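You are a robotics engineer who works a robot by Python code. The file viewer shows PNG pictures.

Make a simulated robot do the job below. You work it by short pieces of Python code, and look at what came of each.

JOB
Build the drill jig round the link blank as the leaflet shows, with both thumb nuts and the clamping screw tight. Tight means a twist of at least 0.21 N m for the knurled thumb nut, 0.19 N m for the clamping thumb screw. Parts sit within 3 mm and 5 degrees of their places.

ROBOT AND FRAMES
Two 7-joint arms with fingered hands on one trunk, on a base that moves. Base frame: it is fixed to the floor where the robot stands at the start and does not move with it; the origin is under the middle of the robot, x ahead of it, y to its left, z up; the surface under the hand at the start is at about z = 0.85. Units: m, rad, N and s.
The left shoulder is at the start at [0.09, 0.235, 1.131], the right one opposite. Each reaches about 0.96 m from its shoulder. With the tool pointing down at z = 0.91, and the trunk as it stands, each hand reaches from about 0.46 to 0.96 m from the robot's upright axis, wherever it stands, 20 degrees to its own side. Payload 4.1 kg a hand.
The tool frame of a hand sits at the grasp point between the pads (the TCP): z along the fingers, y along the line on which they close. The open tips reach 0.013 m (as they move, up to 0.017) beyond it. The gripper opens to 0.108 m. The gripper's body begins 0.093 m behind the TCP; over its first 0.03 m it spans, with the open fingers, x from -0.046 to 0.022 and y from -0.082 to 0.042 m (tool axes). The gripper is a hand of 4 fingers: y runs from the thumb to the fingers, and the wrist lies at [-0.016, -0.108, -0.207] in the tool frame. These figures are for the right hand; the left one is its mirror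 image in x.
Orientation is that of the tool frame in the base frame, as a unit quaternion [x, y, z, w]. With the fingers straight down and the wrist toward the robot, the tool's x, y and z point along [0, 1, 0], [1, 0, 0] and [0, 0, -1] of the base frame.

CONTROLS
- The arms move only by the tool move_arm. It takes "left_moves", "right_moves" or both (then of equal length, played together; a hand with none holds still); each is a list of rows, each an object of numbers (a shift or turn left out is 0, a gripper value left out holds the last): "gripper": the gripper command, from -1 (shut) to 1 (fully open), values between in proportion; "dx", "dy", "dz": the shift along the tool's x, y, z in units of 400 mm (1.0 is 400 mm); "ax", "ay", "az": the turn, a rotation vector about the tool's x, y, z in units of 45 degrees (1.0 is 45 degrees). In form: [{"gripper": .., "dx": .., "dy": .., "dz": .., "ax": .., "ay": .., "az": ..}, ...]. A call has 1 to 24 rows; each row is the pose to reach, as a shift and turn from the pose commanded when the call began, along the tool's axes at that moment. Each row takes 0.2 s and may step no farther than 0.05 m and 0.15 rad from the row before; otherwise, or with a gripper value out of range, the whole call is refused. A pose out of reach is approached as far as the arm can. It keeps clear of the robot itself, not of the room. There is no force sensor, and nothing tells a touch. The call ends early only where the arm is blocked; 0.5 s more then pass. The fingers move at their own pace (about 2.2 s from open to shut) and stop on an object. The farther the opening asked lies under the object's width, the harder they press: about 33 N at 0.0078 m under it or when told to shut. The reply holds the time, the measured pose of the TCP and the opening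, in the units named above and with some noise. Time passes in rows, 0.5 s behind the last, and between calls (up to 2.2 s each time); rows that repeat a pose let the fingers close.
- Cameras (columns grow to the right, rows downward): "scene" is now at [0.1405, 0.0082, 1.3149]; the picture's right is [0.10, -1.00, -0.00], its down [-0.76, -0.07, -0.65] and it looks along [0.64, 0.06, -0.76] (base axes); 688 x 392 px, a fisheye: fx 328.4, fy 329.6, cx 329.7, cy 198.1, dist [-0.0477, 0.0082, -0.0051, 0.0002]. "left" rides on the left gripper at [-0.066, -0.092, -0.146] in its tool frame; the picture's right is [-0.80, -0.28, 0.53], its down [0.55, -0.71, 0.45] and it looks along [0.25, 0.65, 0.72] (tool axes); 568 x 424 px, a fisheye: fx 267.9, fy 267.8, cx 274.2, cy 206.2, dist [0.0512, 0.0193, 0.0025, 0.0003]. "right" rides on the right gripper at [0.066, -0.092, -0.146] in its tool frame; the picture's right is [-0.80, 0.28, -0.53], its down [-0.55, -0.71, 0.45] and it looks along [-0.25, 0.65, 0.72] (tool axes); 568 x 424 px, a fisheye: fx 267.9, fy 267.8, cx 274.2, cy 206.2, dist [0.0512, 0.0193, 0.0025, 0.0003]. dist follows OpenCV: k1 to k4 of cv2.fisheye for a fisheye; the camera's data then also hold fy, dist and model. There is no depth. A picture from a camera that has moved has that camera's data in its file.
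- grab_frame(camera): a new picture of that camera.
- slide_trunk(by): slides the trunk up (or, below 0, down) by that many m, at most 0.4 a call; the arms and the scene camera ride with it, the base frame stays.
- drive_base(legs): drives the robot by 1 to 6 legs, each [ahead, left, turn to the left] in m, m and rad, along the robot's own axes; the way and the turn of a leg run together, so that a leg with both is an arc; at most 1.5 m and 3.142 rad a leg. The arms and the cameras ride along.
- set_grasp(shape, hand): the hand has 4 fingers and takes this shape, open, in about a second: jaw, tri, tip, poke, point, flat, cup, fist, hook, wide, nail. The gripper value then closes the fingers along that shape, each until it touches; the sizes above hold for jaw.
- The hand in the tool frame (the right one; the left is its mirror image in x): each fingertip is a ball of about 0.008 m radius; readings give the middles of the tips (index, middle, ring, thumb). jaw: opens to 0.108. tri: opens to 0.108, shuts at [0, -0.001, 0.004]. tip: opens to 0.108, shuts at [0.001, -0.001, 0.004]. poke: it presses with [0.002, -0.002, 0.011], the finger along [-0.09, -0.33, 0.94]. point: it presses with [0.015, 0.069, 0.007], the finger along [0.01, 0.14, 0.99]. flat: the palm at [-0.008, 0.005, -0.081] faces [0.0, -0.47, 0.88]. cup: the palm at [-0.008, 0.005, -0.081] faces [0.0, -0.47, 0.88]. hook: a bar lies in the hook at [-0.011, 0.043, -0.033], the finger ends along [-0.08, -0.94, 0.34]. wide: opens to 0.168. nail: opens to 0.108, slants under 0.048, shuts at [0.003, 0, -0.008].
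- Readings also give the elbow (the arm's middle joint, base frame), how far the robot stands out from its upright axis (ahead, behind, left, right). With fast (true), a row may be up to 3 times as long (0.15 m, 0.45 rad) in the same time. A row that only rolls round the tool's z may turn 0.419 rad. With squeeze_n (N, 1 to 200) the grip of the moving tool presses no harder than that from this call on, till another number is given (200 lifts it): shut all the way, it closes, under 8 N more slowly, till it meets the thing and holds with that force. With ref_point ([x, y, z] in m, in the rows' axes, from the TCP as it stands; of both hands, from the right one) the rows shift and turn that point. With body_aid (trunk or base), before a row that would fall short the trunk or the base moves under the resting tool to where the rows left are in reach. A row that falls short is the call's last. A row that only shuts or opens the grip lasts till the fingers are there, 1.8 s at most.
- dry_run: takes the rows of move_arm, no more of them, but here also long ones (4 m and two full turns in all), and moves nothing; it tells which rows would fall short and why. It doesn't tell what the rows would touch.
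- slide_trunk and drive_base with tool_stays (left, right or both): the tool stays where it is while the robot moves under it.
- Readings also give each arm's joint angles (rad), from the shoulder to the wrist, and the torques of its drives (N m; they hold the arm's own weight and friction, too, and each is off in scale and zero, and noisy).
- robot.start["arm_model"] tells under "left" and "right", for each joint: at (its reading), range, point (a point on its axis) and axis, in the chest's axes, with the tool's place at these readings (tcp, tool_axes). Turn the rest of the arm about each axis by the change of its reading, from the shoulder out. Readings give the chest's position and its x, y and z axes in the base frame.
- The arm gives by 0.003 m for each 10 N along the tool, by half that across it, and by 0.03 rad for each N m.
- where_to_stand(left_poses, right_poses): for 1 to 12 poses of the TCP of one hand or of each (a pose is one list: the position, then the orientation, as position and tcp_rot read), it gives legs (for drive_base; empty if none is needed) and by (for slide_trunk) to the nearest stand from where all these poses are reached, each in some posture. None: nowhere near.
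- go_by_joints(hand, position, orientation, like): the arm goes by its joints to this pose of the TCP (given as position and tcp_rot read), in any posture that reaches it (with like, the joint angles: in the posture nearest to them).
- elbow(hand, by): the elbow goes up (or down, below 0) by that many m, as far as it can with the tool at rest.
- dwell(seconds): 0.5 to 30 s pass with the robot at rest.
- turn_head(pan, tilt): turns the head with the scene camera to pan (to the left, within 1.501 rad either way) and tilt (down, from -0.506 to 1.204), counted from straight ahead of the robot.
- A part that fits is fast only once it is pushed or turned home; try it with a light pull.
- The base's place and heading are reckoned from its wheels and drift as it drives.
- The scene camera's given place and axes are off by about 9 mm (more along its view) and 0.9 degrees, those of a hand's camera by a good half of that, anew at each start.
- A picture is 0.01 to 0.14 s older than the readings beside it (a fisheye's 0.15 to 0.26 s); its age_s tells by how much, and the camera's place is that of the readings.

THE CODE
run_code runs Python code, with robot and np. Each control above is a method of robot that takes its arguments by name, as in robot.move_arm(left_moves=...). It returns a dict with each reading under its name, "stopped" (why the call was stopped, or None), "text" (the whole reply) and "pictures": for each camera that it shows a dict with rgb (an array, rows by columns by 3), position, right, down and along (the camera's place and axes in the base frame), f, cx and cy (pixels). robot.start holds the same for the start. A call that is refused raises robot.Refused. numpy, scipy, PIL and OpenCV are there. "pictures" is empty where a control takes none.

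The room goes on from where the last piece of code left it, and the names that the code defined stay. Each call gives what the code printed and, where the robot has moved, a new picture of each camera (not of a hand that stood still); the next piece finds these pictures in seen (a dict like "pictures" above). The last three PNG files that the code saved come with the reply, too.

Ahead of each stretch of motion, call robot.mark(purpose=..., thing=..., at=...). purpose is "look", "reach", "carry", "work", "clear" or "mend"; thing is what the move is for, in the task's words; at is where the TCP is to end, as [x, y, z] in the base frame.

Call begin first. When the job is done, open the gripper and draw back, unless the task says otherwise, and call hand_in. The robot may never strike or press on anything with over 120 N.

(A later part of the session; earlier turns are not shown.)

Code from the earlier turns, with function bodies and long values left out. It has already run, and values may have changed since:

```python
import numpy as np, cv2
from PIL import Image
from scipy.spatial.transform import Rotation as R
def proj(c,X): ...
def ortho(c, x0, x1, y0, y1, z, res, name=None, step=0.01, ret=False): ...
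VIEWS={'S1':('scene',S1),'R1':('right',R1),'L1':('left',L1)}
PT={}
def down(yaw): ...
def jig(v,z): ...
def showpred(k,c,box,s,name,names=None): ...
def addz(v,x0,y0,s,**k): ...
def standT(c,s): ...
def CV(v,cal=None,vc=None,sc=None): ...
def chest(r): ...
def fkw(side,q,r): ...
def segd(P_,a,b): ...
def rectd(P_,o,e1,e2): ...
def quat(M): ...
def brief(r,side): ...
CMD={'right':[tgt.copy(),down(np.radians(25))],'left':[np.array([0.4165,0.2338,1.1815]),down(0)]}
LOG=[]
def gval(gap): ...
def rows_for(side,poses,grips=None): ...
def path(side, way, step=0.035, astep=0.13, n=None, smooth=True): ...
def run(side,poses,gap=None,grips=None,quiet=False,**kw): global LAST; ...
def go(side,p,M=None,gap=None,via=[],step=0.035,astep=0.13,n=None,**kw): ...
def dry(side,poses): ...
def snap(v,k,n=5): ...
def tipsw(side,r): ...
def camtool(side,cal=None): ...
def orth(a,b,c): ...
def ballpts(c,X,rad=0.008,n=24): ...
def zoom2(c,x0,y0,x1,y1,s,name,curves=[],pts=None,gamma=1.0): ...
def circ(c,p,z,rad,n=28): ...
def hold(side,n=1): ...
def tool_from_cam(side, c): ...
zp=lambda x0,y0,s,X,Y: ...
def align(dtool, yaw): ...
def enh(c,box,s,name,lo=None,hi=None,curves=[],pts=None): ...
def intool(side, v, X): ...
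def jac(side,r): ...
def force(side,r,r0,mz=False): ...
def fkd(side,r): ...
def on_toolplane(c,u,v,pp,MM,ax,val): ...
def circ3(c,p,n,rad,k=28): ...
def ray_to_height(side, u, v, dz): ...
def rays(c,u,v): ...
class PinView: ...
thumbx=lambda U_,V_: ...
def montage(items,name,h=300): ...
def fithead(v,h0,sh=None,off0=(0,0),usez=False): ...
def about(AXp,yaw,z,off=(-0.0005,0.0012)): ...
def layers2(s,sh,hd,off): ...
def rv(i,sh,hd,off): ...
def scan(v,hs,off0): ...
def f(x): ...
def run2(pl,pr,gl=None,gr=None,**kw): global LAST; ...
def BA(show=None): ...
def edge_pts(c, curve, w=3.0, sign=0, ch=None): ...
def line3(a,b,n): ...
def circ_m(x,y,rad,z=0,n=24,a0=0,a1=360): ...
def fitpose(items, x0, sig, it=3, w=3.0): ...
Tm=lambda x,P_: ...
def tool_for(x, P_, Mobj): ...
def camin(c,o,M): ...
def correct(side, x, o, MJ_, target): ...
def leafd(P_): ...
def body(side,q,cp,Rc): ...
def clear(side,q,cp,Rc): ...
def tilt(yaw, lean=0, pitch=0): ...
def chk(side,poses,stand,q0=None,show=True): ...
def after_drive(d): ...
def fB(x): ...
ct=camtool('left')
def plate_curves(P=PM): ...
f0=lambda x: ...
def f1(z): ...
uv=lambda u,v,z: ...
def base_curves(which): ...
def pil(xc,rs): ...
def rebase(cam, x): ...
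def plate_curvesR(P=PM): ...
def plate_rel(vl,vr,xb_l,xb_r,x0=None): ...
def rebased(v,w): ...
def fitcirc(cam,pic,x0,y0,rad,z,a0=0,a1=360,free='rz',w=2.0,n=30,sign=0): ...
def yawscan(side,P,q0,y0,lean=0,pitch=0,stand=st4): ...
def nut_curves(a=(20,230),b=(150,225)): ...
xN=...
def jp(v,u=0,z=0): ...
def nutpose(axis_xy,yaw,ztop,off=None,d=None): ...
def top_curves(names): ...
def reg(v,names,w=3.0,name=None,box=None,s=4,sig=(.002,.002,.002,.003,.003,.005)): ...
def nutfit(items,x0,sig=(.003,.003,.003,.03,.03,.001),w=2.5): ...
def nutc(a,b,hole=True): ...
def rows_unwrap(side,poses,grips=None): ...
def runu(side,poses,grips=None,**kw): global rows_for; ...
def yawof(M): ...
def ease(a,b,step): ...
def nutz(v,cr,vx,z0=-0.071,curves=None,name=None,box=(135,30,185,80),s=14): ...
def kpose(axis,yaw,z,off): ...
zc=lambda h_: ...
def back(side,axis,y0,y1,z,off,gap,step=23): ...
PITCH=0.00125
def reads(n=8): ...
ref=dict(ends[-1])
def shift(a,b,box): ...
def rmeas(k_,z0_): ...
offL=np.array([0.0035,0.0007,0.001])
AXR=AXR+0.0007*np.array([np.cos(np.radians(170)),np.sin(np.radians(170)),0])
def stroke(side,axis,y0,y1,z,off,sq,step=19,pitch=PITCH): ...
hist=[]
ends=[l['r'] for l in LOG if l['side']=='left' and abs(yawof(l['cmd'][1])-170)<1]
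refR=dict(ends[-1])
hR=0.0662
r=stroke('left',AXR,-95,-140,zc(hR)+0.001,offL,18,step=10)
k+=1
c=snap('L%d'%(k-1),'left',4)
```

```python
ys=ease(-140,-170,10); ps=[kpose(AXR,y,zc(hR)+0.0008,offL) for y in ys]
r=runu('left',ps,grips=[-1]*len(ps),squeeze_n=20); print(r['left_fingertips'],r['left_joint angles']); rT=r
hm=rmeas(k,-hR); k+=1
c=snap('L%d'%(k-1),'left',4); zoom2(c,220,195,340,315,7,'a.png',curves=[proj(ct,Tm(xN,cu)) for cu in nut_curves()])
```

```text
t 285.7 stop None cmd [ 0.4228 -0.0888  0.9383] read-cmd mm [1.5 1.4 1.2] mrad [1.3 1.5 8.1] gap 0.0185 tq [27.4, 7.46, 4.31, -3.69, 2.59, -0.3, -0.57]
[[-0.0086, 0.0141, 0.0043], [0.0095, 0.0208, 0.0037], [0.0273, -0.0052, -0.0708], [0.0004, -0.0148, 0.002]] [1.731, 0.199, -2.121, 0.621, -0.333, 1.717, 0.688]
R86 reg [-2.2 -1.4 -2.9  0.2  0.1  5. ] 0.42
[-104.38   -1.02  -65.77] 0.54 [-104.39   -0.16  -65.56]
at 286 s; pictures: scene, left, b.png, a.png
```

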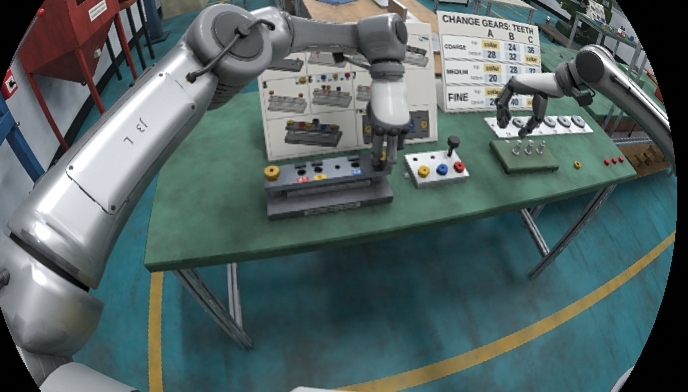

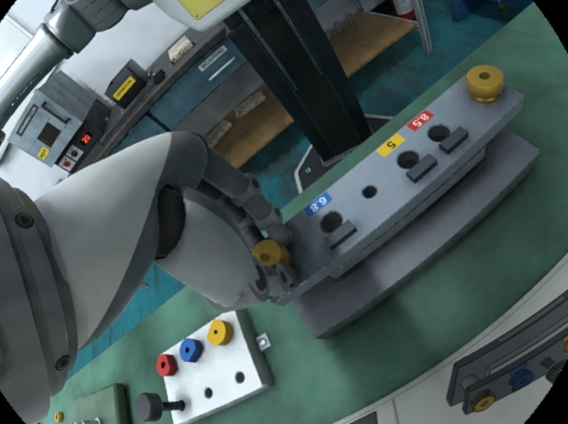

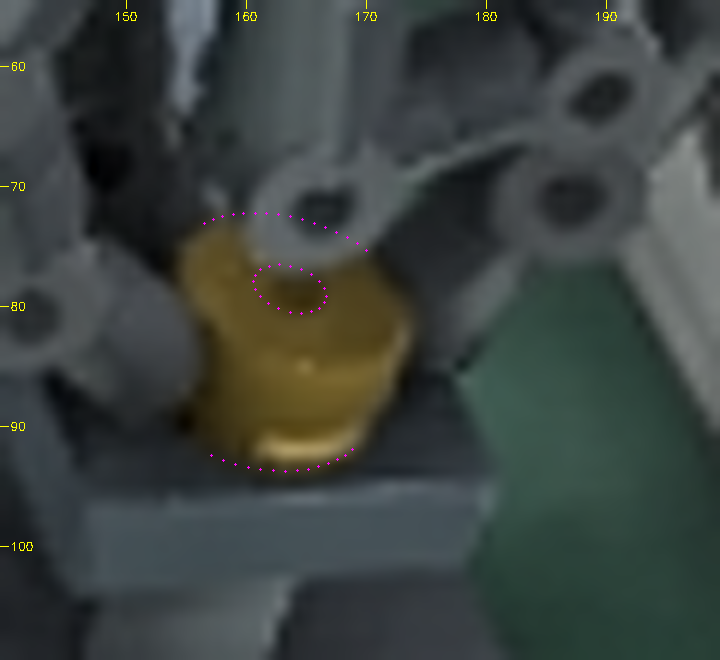

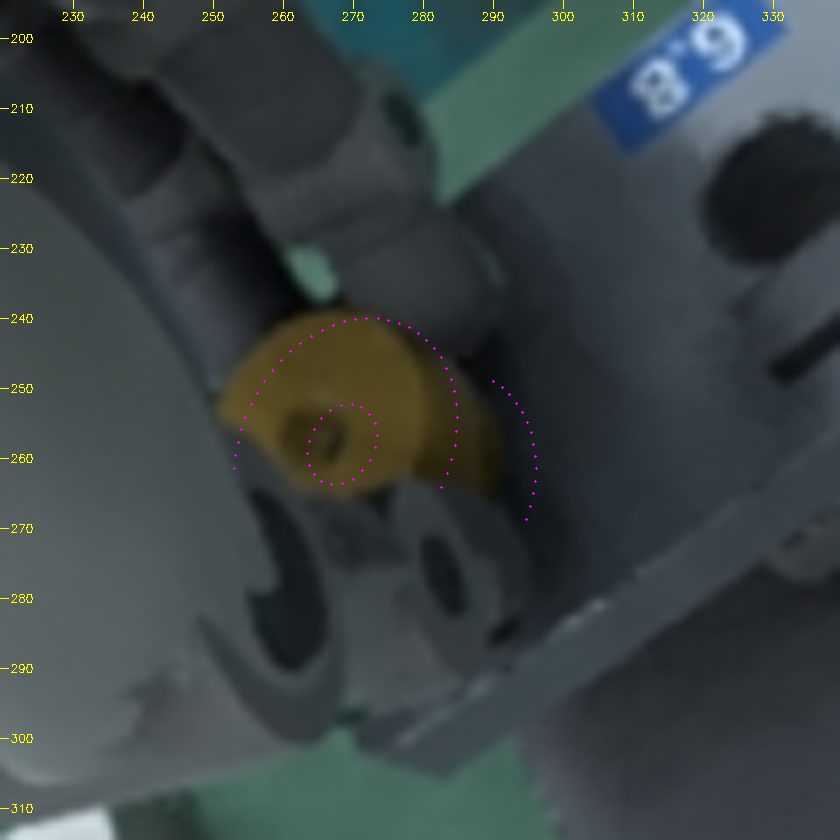

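```python
robot.mark(purpose='clear',thing='knurled thumb nut',at=(CMD['left'][0]+[0,0,0.035]).tolist())
r=run('left',hold('left',1),gap=0.036)
print('wrench',force('left',rT,r,mz=True),r['left_fingertips'])
# bush flats from the sharp top views
zoom2(VIEWS['L79'][1],400,280,568,370,7,'a.png'); 
for v in('L76','L77','L79','R47'):
    cc=CV(v); ortho(cc,0.43,0.50,-0.30,-0.175,0.8822,0.00012,v+'o.png')
Image.fromarray(np.vstack([np.array(Image.open(v+'o.png')) for v in('L79','R47')])).save('b.png')
```

```text
t 288.0 stop None cmd [ 0.4228 -0.0888  0.9383] read-cmd mm [ 0.  -0.1  2.2] mrad [ 1.3  1.5 -0.4] gap 0.0372 tq [26.45, 9.8, 3.08, -3.02, 1.73, 0.72, -0.08]
wrench [-2.66  5.83  0.04  0.28] [[-0.0101, 0.0263, 0.0037], [0.0088, 0.0245, 0.0033], [0.0273, -0.008, -0.0611], [0.0019, -0.0279, 0.0033]]
at 288 s; pictures: scene, left, L79o.png, R47o.png, b.png
```

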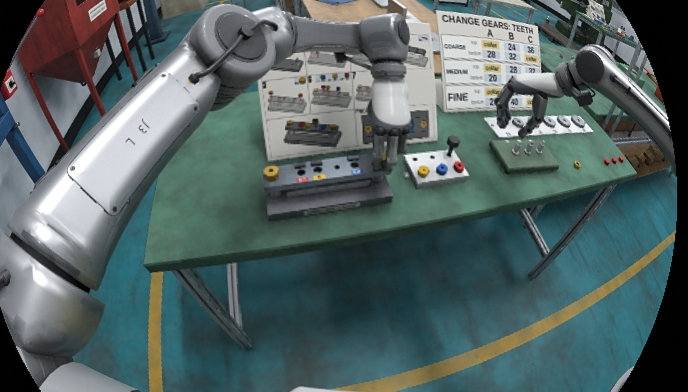

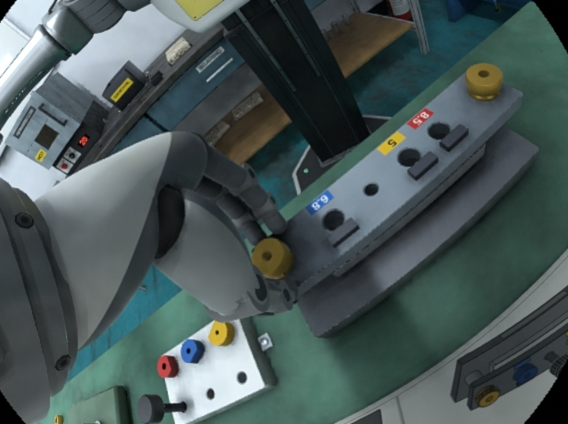

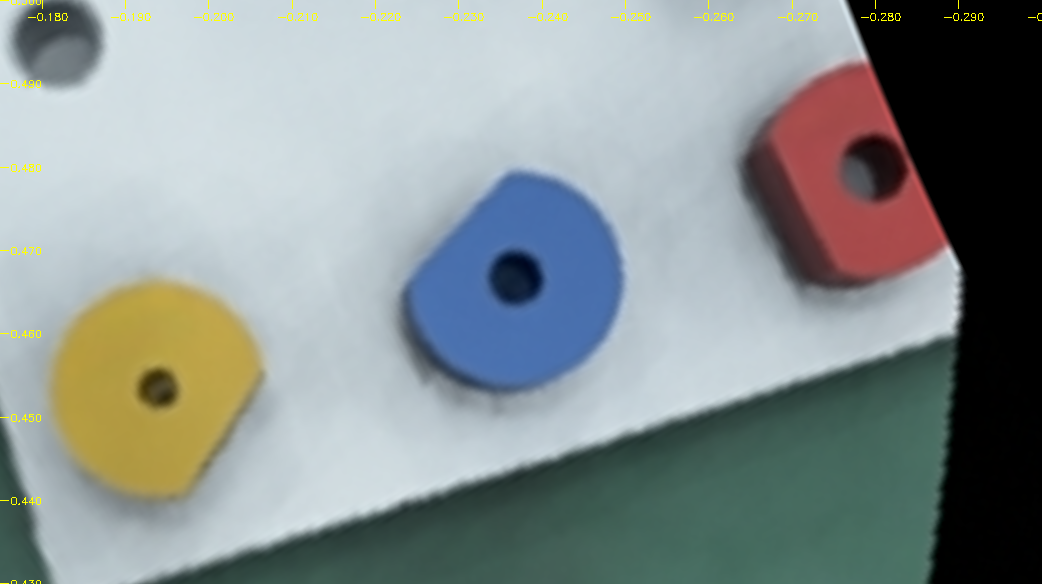

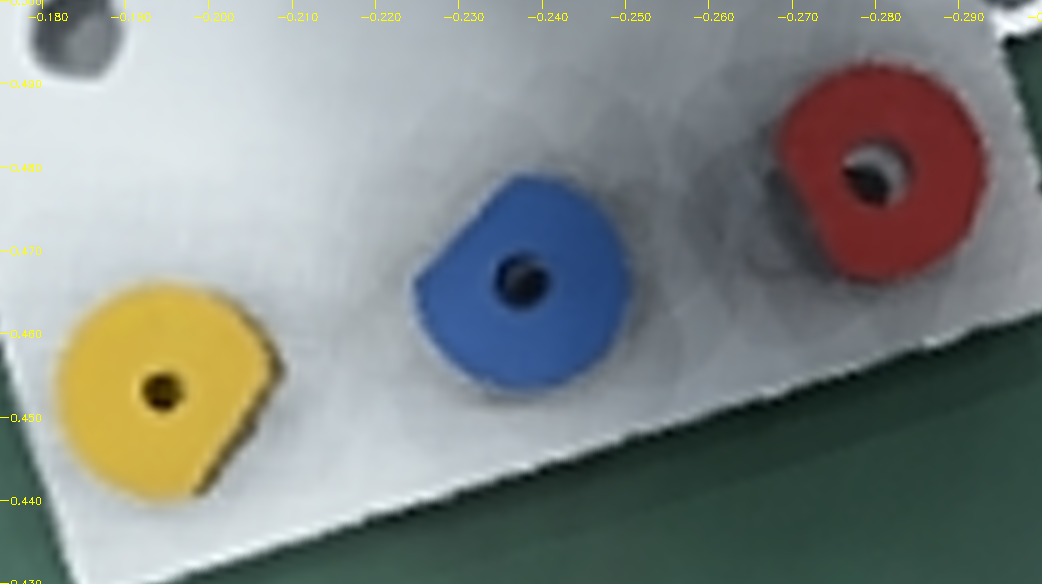

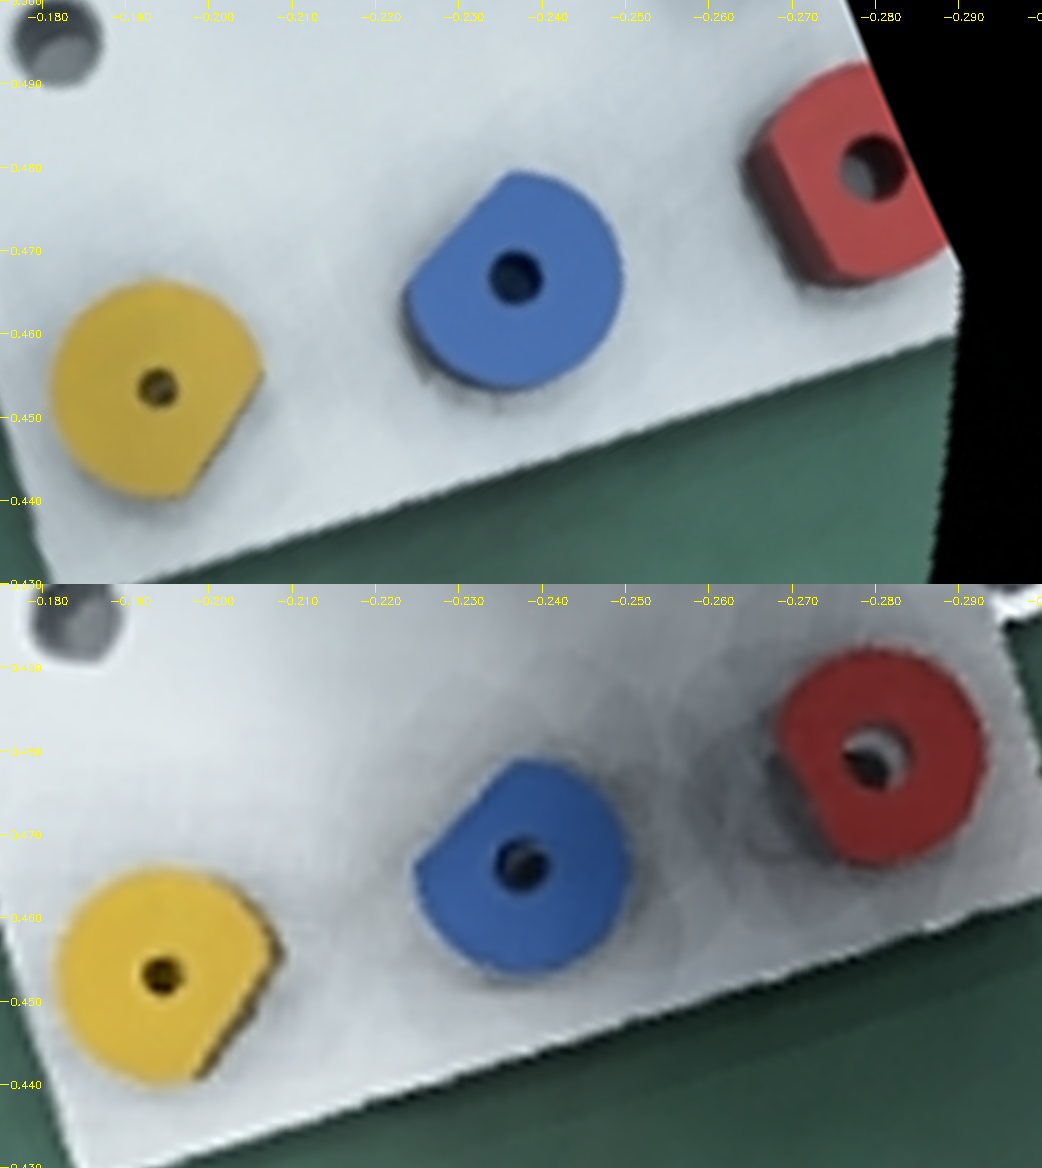

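```python
robot.mark(purpose='work',thing='knurled thumb nut',at=CMD['left'][0].tolist())
ps=[kpose(AXR,y,zc(hR)+0.0008,offL) for y in(-170,-170,-170,-174,-180,-186,-190)]
r=runu('left',ps,grips=[-1]*len(ps),squeeze_n=30); print(r['left_fingertips'],r['left_joint angles']); rT=r
print('wrench',force('left',r,refR,mz=True))
hm=rmeas(k,-hR); k+=1
c=snap('L%d'%(k-1),'left',4); zoom2(c,220,195,340,315,7,'a.png',curves=[proj(ct,Tm(xN,cu)) for cu in nut_curves()])
```

```text
t 290.6 stop None cmd [ 0.424  -0.0891  0.9383] read-cmd mm [1.  0.7 0.5] mrad [-0.8  7.2 10.4] gap 0.0183 tq [27.23, 5.88, 3.67, -3.06, 3.26, 0.75, -0.52]
[[-0.0102, 0.0104, 0.0027], [0.0106, 0.0203, 0.004], [0.0274, -0.0048, -0.0696], [0.0003, -0.014, 0.0018]] [1.726, 0.072, -2.194, 0.417, -0.428, 1.92, 0.349]
wrench [ 8.14  7.96 -1.4   0.26]
R87 reg [-4.1 -0.9 -1.   0.3 -1.   3.2] 0.39
[-104.38   -0.68  -66.87] 0.55 [-104.4    -0.1   -65.79]
at 291 s; pictures: scene, left, b.png, a.png
```

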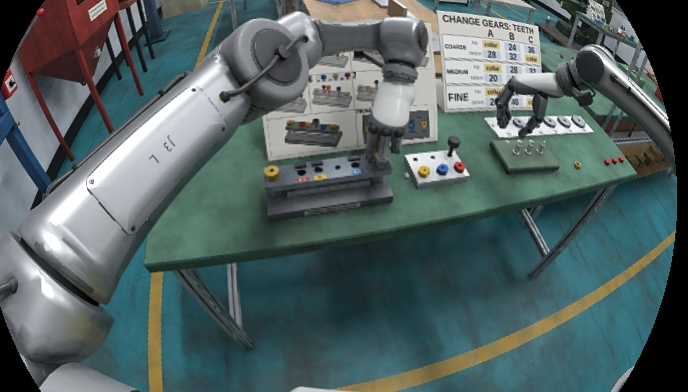

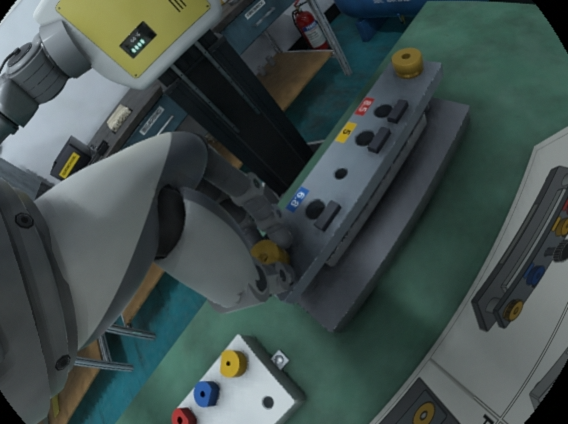

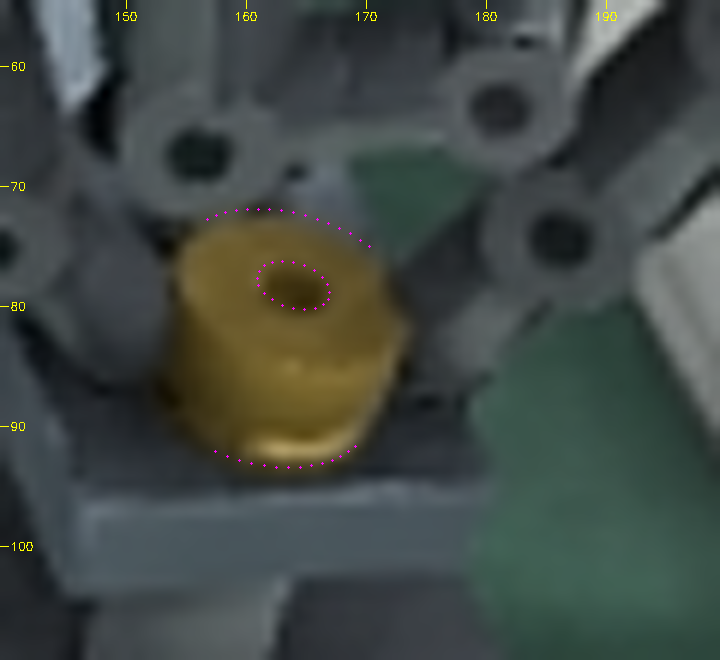

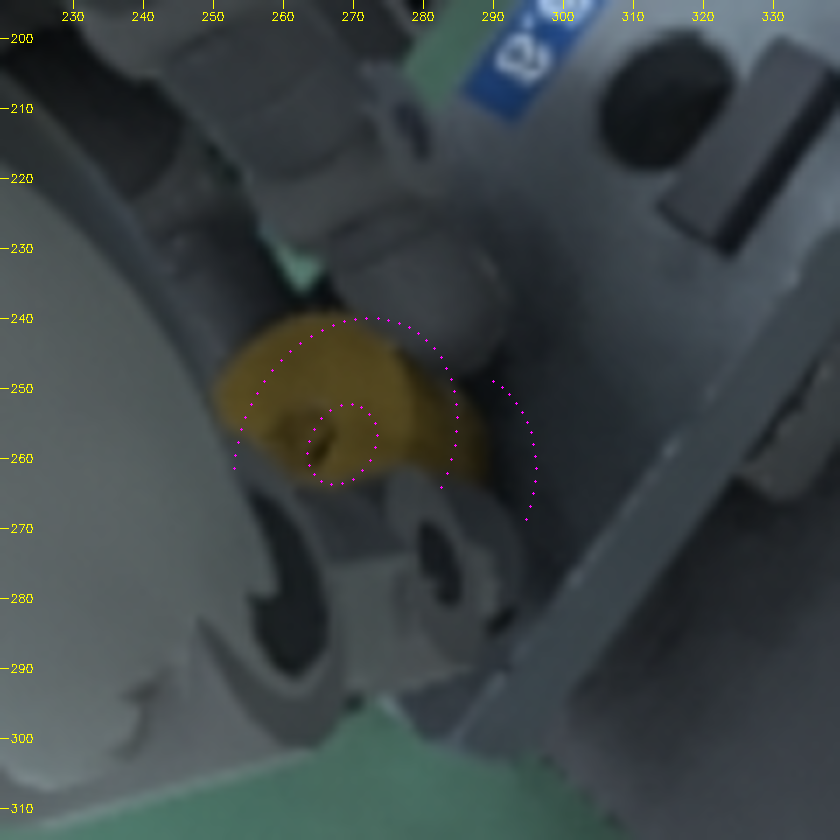

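```python
def wrench(side,r,r0,pt=(0,0,0.008),show=True):
    # force and twist about a vertical axis through the tool point pt, with soft priors on the tilting moments
    J=jac(side,r); M=R.from_quat(r[side+'_tcp_rot']).as_matrix(); d=M@np.array(pt)
    Jv=J[:3]+np.cross(J[3:].T,d).T; A=-np.r_[Jv,J[3:]].T
    dt=np.array(r[side+'_joint torques'])-np.array(r0[side+'_joint torques']); S=np.array([.8,.8,.7,.5,.2,.2,.05])
    P=np.diag([1/30,1/30,1/30,1/0.05,1/0.05,1/3]); H=(A/S[:,None]).T@(A/S[:,None])+P@P
    w=np.linalg.solve(H,(A/S[:,None]).T@(dt/S)); sd=np.sqrt(np.diag(np.linalg.inv(H)))
    if show: print('F tool',np.round(M.T@w[:3],1),'twist %.2f +- %.2f'%(w[5],sd[5]))
    return w
offC=np.array([0.0008,0.0008,0.001])
r=run('left',hold('left',1),gap=0.038); rel190=r
wrench('left',rT,r,(0.007,0.004,0.009)); wrench('left',rT,refR,(0.007,0.004,0.009))
L_=[l['r'] for l in LOG if l['side']=='left']
i=[j for j,x in enumerate(L_) if x['time_s']==285.7][0]; wrench('left',L_[i],L_[i+1],(0.005,0.003,0.009)); rel170=L_[i+1]
i=[j for j,x in enumerate(L_) if x['time_s']==211.2][0]; wrench('left',L_[i],L_[i+1],(0.006,0.003,0.009)); wrench('left',L_[i-1],ref,(0.003,0.001,0.009))
ys=np.r_[-182,np.linspace(-160,-108,4),-100]
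r=runu('left',[kpose(AXR,y,zc(hR)+0.0003,offC) for y in ys],grips=[gval(0.038)]*len(ys)); print(r['left_joint angles'])
c=snap('L88','left',4); zoom2(c,220,195,340,315,7,'a.png',curves=[proj(ct,Tm(xN,cu)) for cu in nut_curves()],pts=[proj(ct,np.array(t)) for t in r['left_fingertips']])
```

```text
t 292.9 stop None cmd [ 0.424  -0.0891  0.9383] read-cmd mm [ 0.  -0.2  2.2] mrad [0.5 5.6 0.4] gap 0.0377 tq [26.18, 10.29, 1.73, -3.31, 1.6, 0.87, -0.08]
F tool [-7.  -1.1  1.1] twist 0.21 +- 0.08
F tool [-8.8 -6.6  1.1] twist 0.20 +- 0.08
F tool [-6.   1.4 -0.4] twist 0.28 +- 0.07
F tool [-9.2 -0.2 -0.1] twist 0.35 +- 0.08
F tool [ 0.5  1.1 -1.5] twist 0.32 +- 0.07
t 295.2 stop None cmd [ 0.422  -0.0915  0.9378] read-cmd mm [ 0.5 -1.8  1.7] mrad [ 2.  -0.2 -1.7] gap 0.0373 tq [24.74, 8.41, 5.61, -1.81, 1.56, -0.02, -0.09]
[1.81, 0.586, -2.096, 1.363, -0.19, 0.698, 1.649]
at 295 s; pictures: scene, left, a.png
```

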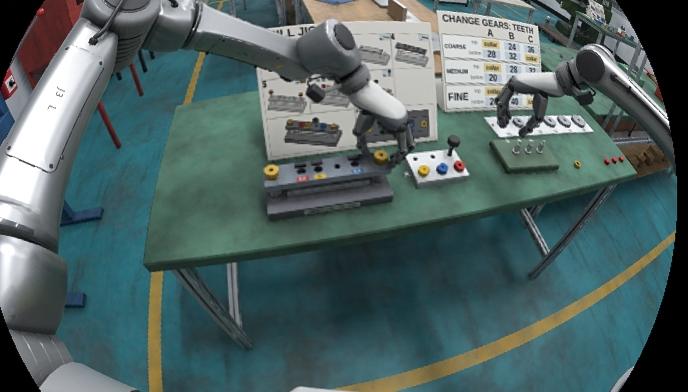

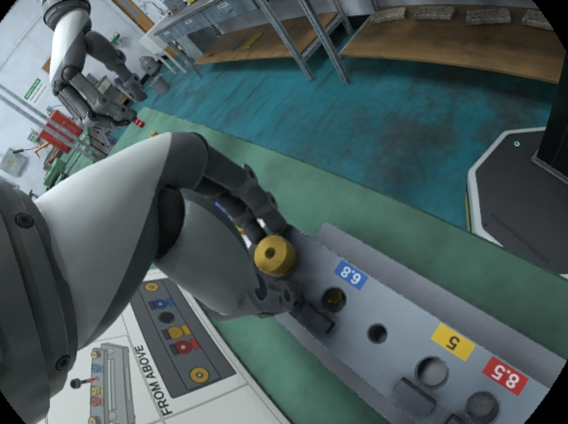

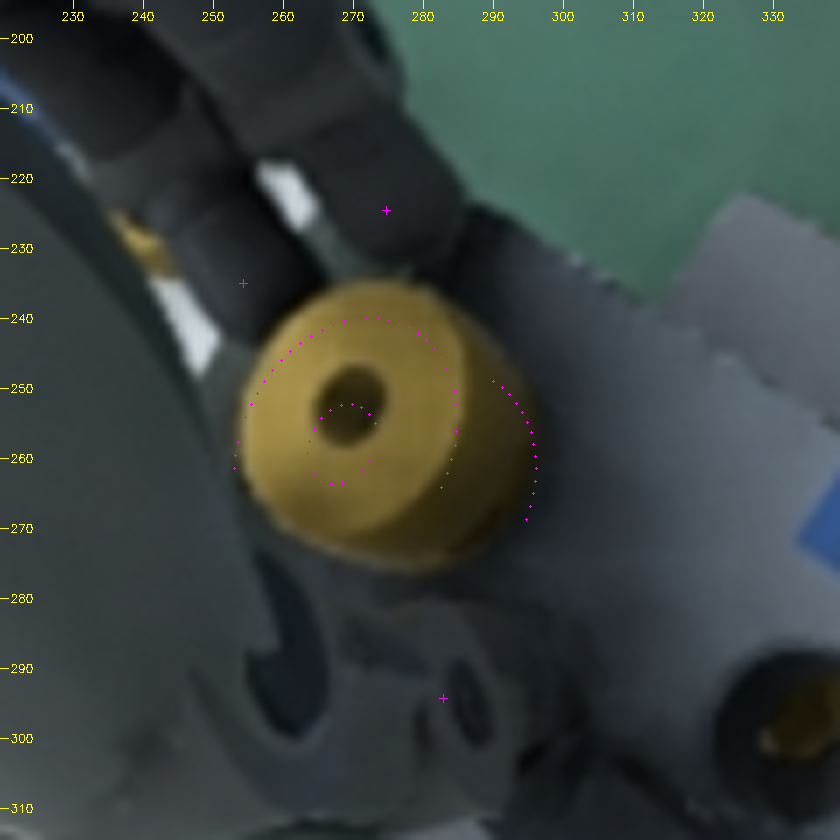

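```python
o,e=fitcirc(ct,c,0.0005,0.004,0.00417,0.0015,0,360,'xy',w=3); print(o,e)
offy=lambda y:np.array([0.0012,np.interp(y,[-170,-100],[-0.0005,-0.0024]),0.001])
ys=[-100,-100,-100,-105,-114,-124,-134,-144,-154,-164,-170]
ps=[kpose(AXR,y,zc(hR)+0.0003,offy(y)) for y in ys]
r=runu('left',ps,grips=[gval(0.034)]+[-1]*(len(ps)-1),squeeze_n=24); print(r['left_fingertips'],r['left_joint angles']); rT=r
wrench('left',rT,rel170,(0.002,0.001,0.009))
hm=rmeas(k,-hR); k+=1
c=snap('L%d'%(k-1),'left',4); zoom2(c,220,195,340,315,7,'a.png',curves=[proj(ct,Tm(xN,cu)) for cu in nut_curves()])
```

```text
{'x': 0.49, 'y': 4.17, 'r': 4.17, 'z': 1.5} 0.23
t 298.9 stop None cmd [ 0.422  -0.0913  0.9378] read-cmd mm [ 0.3 -7.4  2.8] mrad [-7.9  9.2 -3.2] gap 0.0104 tq [22.65, 16.01, -2.08, -3.63, -0.83, 2.91, 0.5]
[[-0.0053, 0.0141, 0.0052], [0.0104, 0.0038, 0.0019], [0.0266, -0.0038, -0.0706], [-0.0005, -0.0149, 0.0015]] [1.726, 0.176, -2.121, 0.592, -0.325, 1.733, 0.677]
F tool [14.7  0.8  0.1] twist 0.03 +- 0.08
R88 reg [-0.7 -1.9 -1.   0.4 -0.1  1.8] 0.34
[-104.41    1.42  -66.21] 0.58 [-104.41    2.29  -66.89]
at 299 s; pictures: scene, left, b.png, a.png
```

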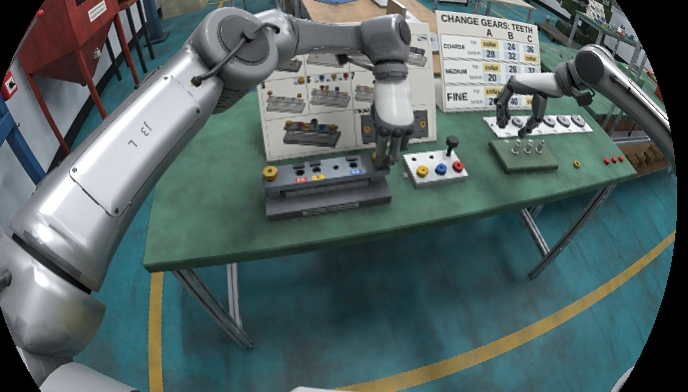

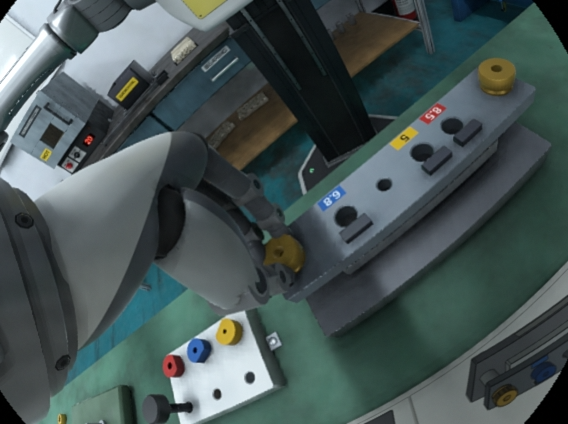

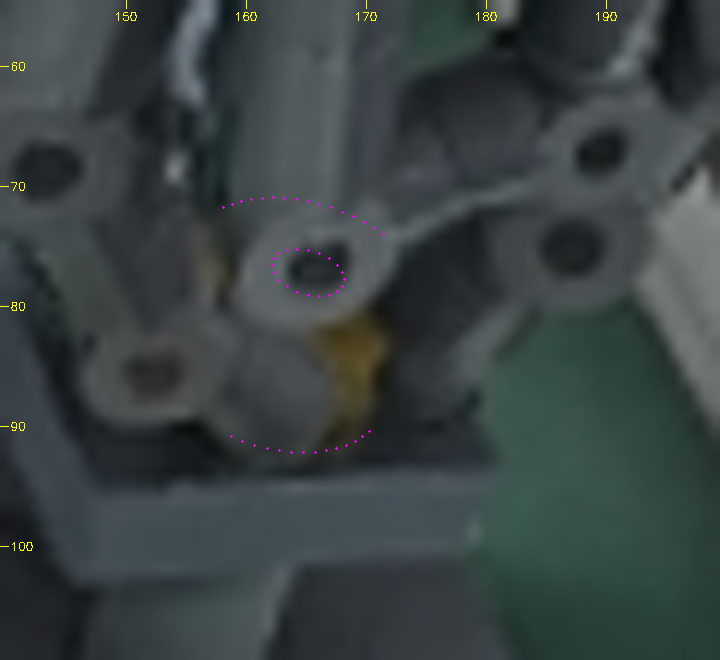

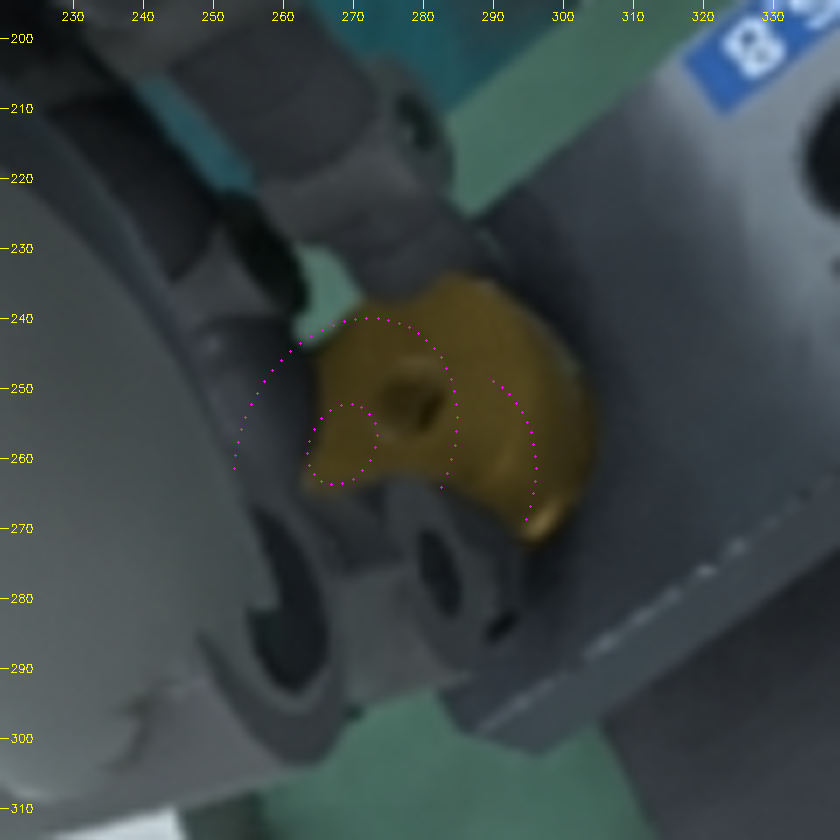

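```python
robot.mark(purpose='mend',thing='knurled thumb nut',at=CMD['left'][0].tolist())
offM=np.array([0.0024,-0.001,0.001])
ps=hold('left',1)+[kpose(AXR,y,zc(hR)+0.0006,offM) for y in(-162,-146,-132,-125,-125)]
r=runu('left',ps,grips=[gval(0.038)]*len(ps)); print(r['left_joint angles']); rel125=r
c=snap('L89','left',4); rr=snap('R89','right',5); s=snap('S89','scene',5)
o,e=fitcirc(ct,c,0.002,0.001,0.00417,0.0018,0,360,'xy',w=3); print(o,e)
for nm,box in(('rack',(150,150,230,215)),('base near right',(110,108,140,140)),('base near left',(88,22,112,50)),('left nut',(116,4,142,20))): print(nm,shift('R78','R89',box))
zoom2(c,220,195,340,315,7,'a.png',curves=[proj(ct,Tm(xN,cu)) for cu in nut_curves()])
hm=rmeas(89,-hR); k=90
```

```text
t 301.3 stop None cmd [ 0.4201 -0.0918  0.9381] read-cmd mm [-0.6 -0.8  1.9] mrad [ 6.9  2.  -0.4] gap 0.0397 tq [24.8, 8.96, 5.22, -1.84, 1.88, 0.26, -0.13]
[1.761, 0.473, -2.059, 1.115, -0.22, 1.091, 1.323]
{'x': 1.99, 'y': 0.21, 'r': 4.17, 'z': 1.8} 0.24
rack (array([-0.25, -0.5 ]), 0.99)
base near right (array([-0.25 , -0.375]), 0.93)
base near left (array([0.25 , 1.125]), 0.85)
left nut (array([-0.375, -0.375]), 0.87)
R89 reg [-1.3 -0.6 -0.7  0.3  0.   1.8] 0.44
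[-104.38   -0.85  -65.92] 0.49 [-104.39   -0.65  -65.73]
at 301 s; pictures: scene, left, a.png, b.png
```

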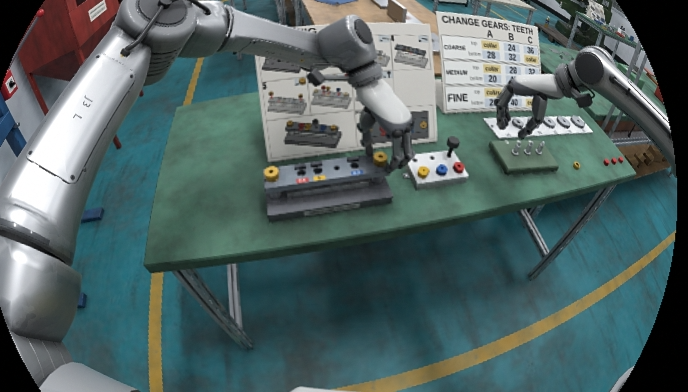

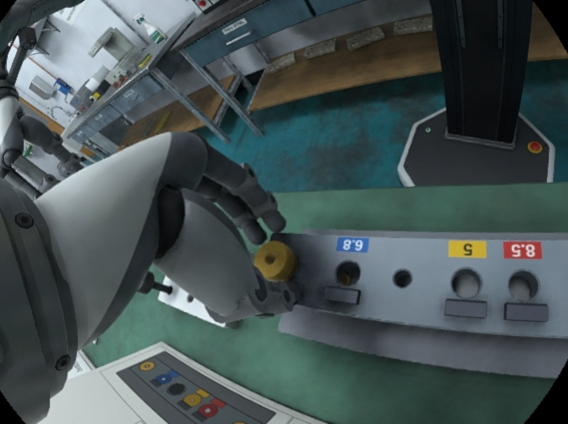

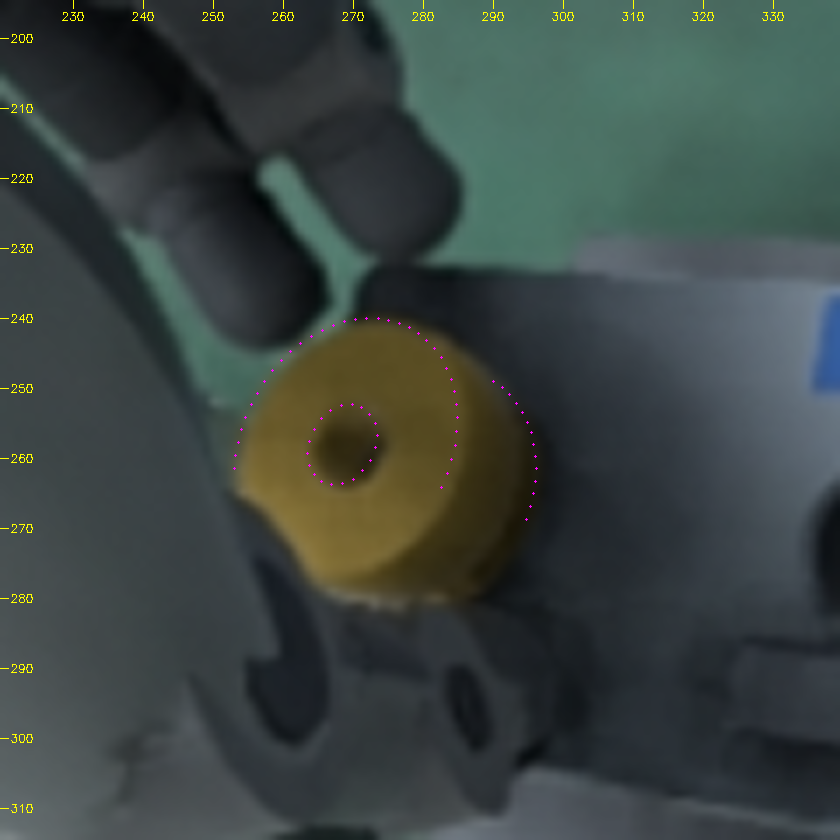

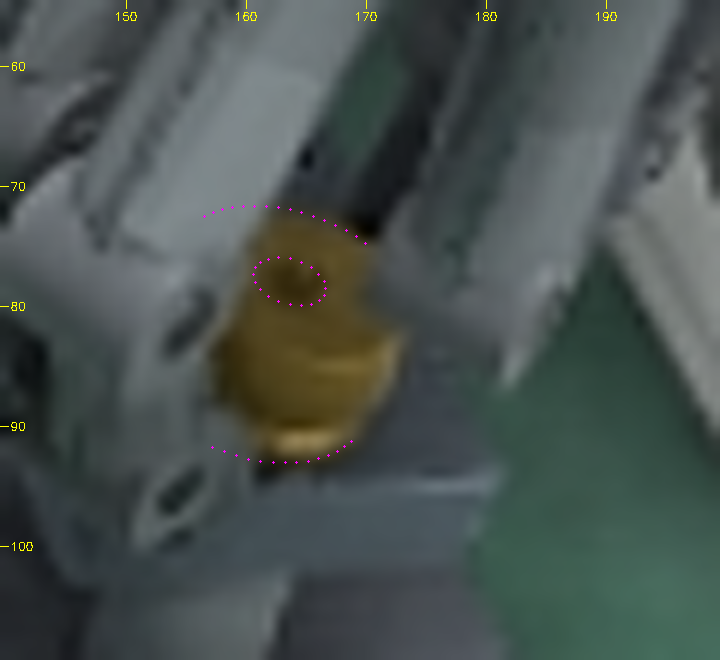

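```python
robot.mark(purpose='work',thing='knurled thumb nut',at=CMD['left'][0].tolist())
ys=[-125,-125,-129,-137,-146,-155,-164,-170]
ps=[kpose(AXR,y,zc(hR)+0.0006,offM) for y in ys]
r=runu('left',ps,grips=[gval(0.016)]*len(ps),squeeze_n=30); print(r['left_fingertips'],r['left_joint angles']); rT=r
wrench('left',rT,rel170,(0.002,0.001,0.009))
c=snap('L90','left',4); zoom2(c,220,195,340,315,7,'a.png',curves=[proj(ct,Tm(xN,cu)) for cu in nut_curves()]); k=91
```

```text
t 304.0 stop None cmd [ 0.4213 -0.0902  0.9381] read-cmd mm [ 1.2 -5.2  1.9] mrad [-7.7  6.4 12.4] gap 0.0201 tq [25.07, 10.51, 1.35, -1.48, 0.73, 2.52, 0.02]
[[-0.009, 0.0166, 0.0033], [0.0099, 0.0147, 0.0041], [0.0275, -0.0039, -0.0714], [0.0009, -0.0194, 0.0026]] [1.724, 0.197, -2.1, 0.623, -0.344, 1.71, 0.698]
F tool [ 7.1 -3.6  0.2] twist 0.31 +- 0.08
at 304 s; pictures: scene, left, a.png
```

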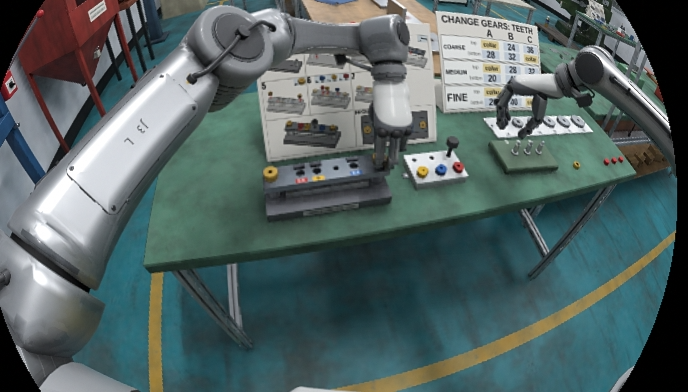

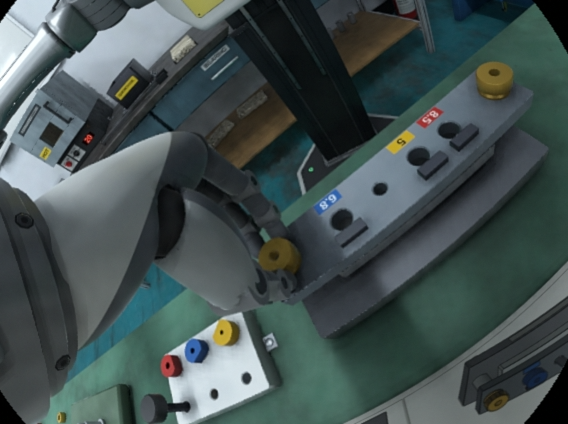

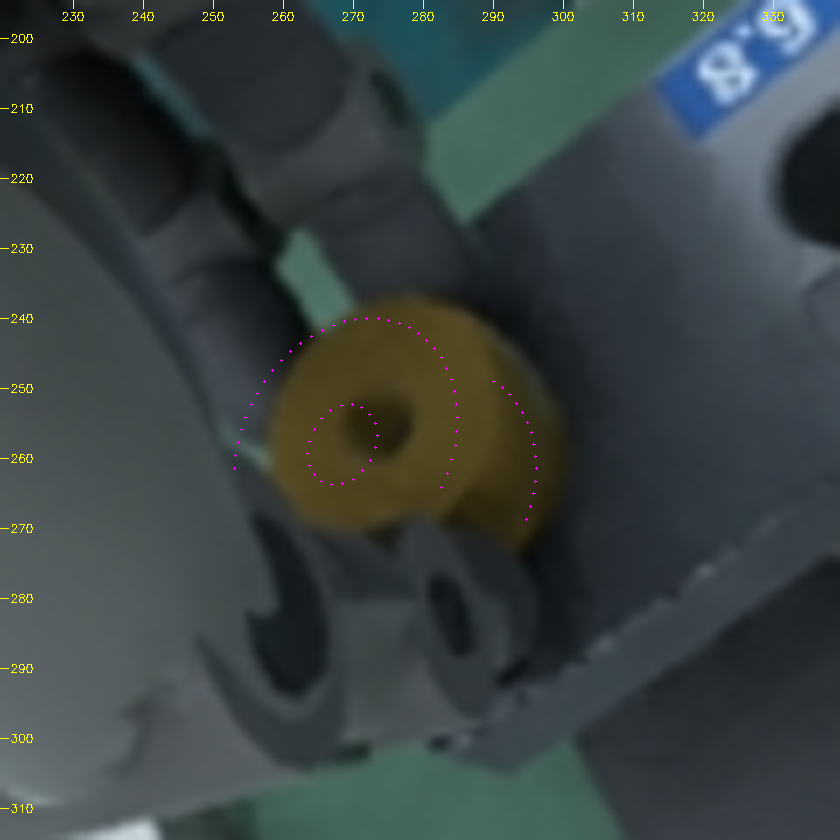

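```python
ps=[kpose(AXR,y,zc(hR)+0.0006,np.array([ox,-0.0003,0.001])) for y,ox in((-175,0.003),(-183,0.0036),(-189,0.004))]
r=runu('left',ps); print(r['left_fingertips'],r['left_joint angles']); rT=r
wrench('left',rT,rel190,(0.001,0.001,0.009)); wrench('left',rT,refR,(0.001,0.001,0.009))
c=snap('L91','left',4); zoom2(c,220,195,340,315,7,'a.png',curves=[proj(ct,Tm(xN,cu)) for cu in nut_curves()]); k=92
```

```text
t 305.1 stop None cmd [ 0.423  -0.0884  0.9381] read-cmd mm [-0. -8.  2.] mrad [-2.4  5.9  1.4] gap 0.0206 tq [25.3, 16.7, -2.01, -5.31, -1.11, 2.02, 0.17]
[[-0.0097, 0.0179, 0.0047], [0.0105, 0.0151, 0.0045], [0.0275, -0.0039, -0.0714], [-0.0001, -0.0182, 0.0015]] [1.721, 0.068, -2.173, 0.417, -0.433, 1.911, 0.368]
F tool [12.6  1.4  1.9] twist 0.36 +- 0.08
F tool [11.  -4.1  1.9] twist 0.38 +- 0.08
at 305 s; pictures: scene, left, a.png
```

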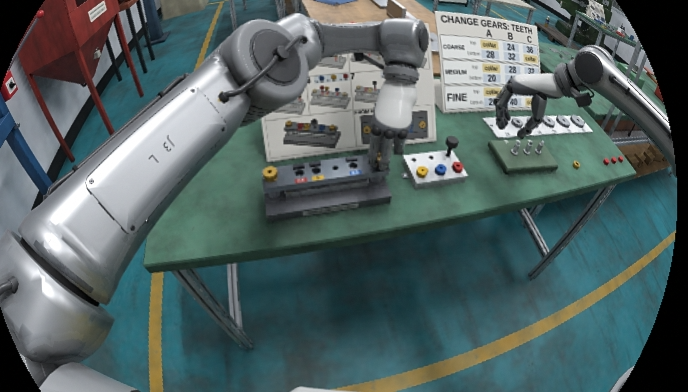

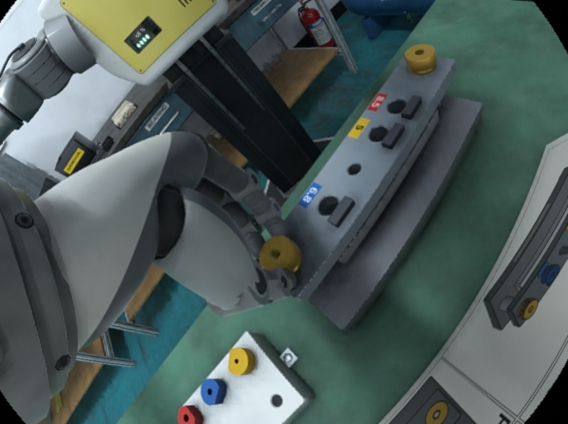

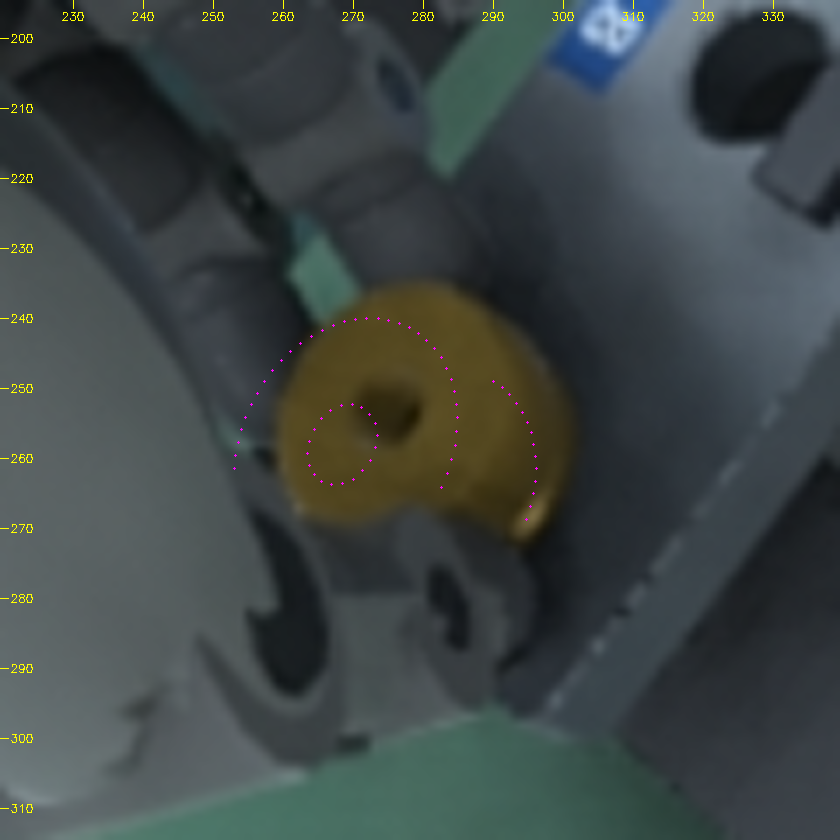

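```python
p,M=CMD['left']
offB=np.array([0.002,0.0018,0.0]); FL=dict(yel=-122.0,blu=48.2,red=116.6)
ph,Mh=kpose(PT['yel'],FL['yel'],PT['yel'][2]+0.025,offB)
way=[(p+[0,0,0.024],M),(p+[0.004,-0.025,0.032],down(np.radians(-172))),(ph+[0,0.008,0.035],down(np.radians(-130))),(ph,Mh)]
ps=path('left',way,step=0.025); ps=ps+ps[-1:]; print(len(ps))
d=dry('left',ps)
if 'every row' in d['text']:
    robot.mark(purpose='clear',thing='knurled thumb nut',at=(p+[0,0,0.024]).tolist())
    r=run('left',hold('left',1),gap=0.036); wrench('left',rT,r,(-0.003,0.002,0.009))
    robot.mark(purpose='reach',thing='yellow bush',at=PT['yel'].tolist())
    r=run('left',ps,gap=0.036); rfree=r; print(r['left_joint angles'],r['left_fingertips'])
    c=snap('L92','left',6); rr=snap('R92','right',5)
    zoom2(c,220,195,360,335,6,'a.png'); zoom2(rr,130,60,290,260,4,'r.png')
```

```text
13
every row is in reach
left fingertips at the last pose, as now bent (base frame): [[0.434, -0.202, 0.905], [0.452, -0.21, 0.905], [0.477, -0.203, 0.98], [0.461, -0.177, 0.907]]
t 307.4 stop None cmd [ 0.423  -0.0884  0.9381] read-cmd mm [0.3 0.2 3.4] mrad [ 0.4  5.6 -0.2] gap 0.035 tq [26.09, 10.17, 1.77, -4.01, 1.55, 0.94, -0.08]
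F tool [12.3  1.   1.4] twist 0.33 +- 0.08
t 311.0 stop None cmd [ 0.4522 -0.1916  0.9072] read-cmd mm [-1.  -1.2  2. ] mrad [-0.8  4.4 -4.7] gap 0.035 tq [25.92, 8.68, 3.48, -2.33, 1.97, 0.3, -0.08]
[1.634, 0.14, -1.979, 0.593, -0.251, 1.241, 1.396] [[-0.0102, 0.0264, 0.0038], [0.0097, 0.0256, 0.0041], [0.0269, -0.0078, -0.0599], [0.0027, -0.0262, 0.0026]]
at 311 s; pictures: scene, left, a.png, r.png
```

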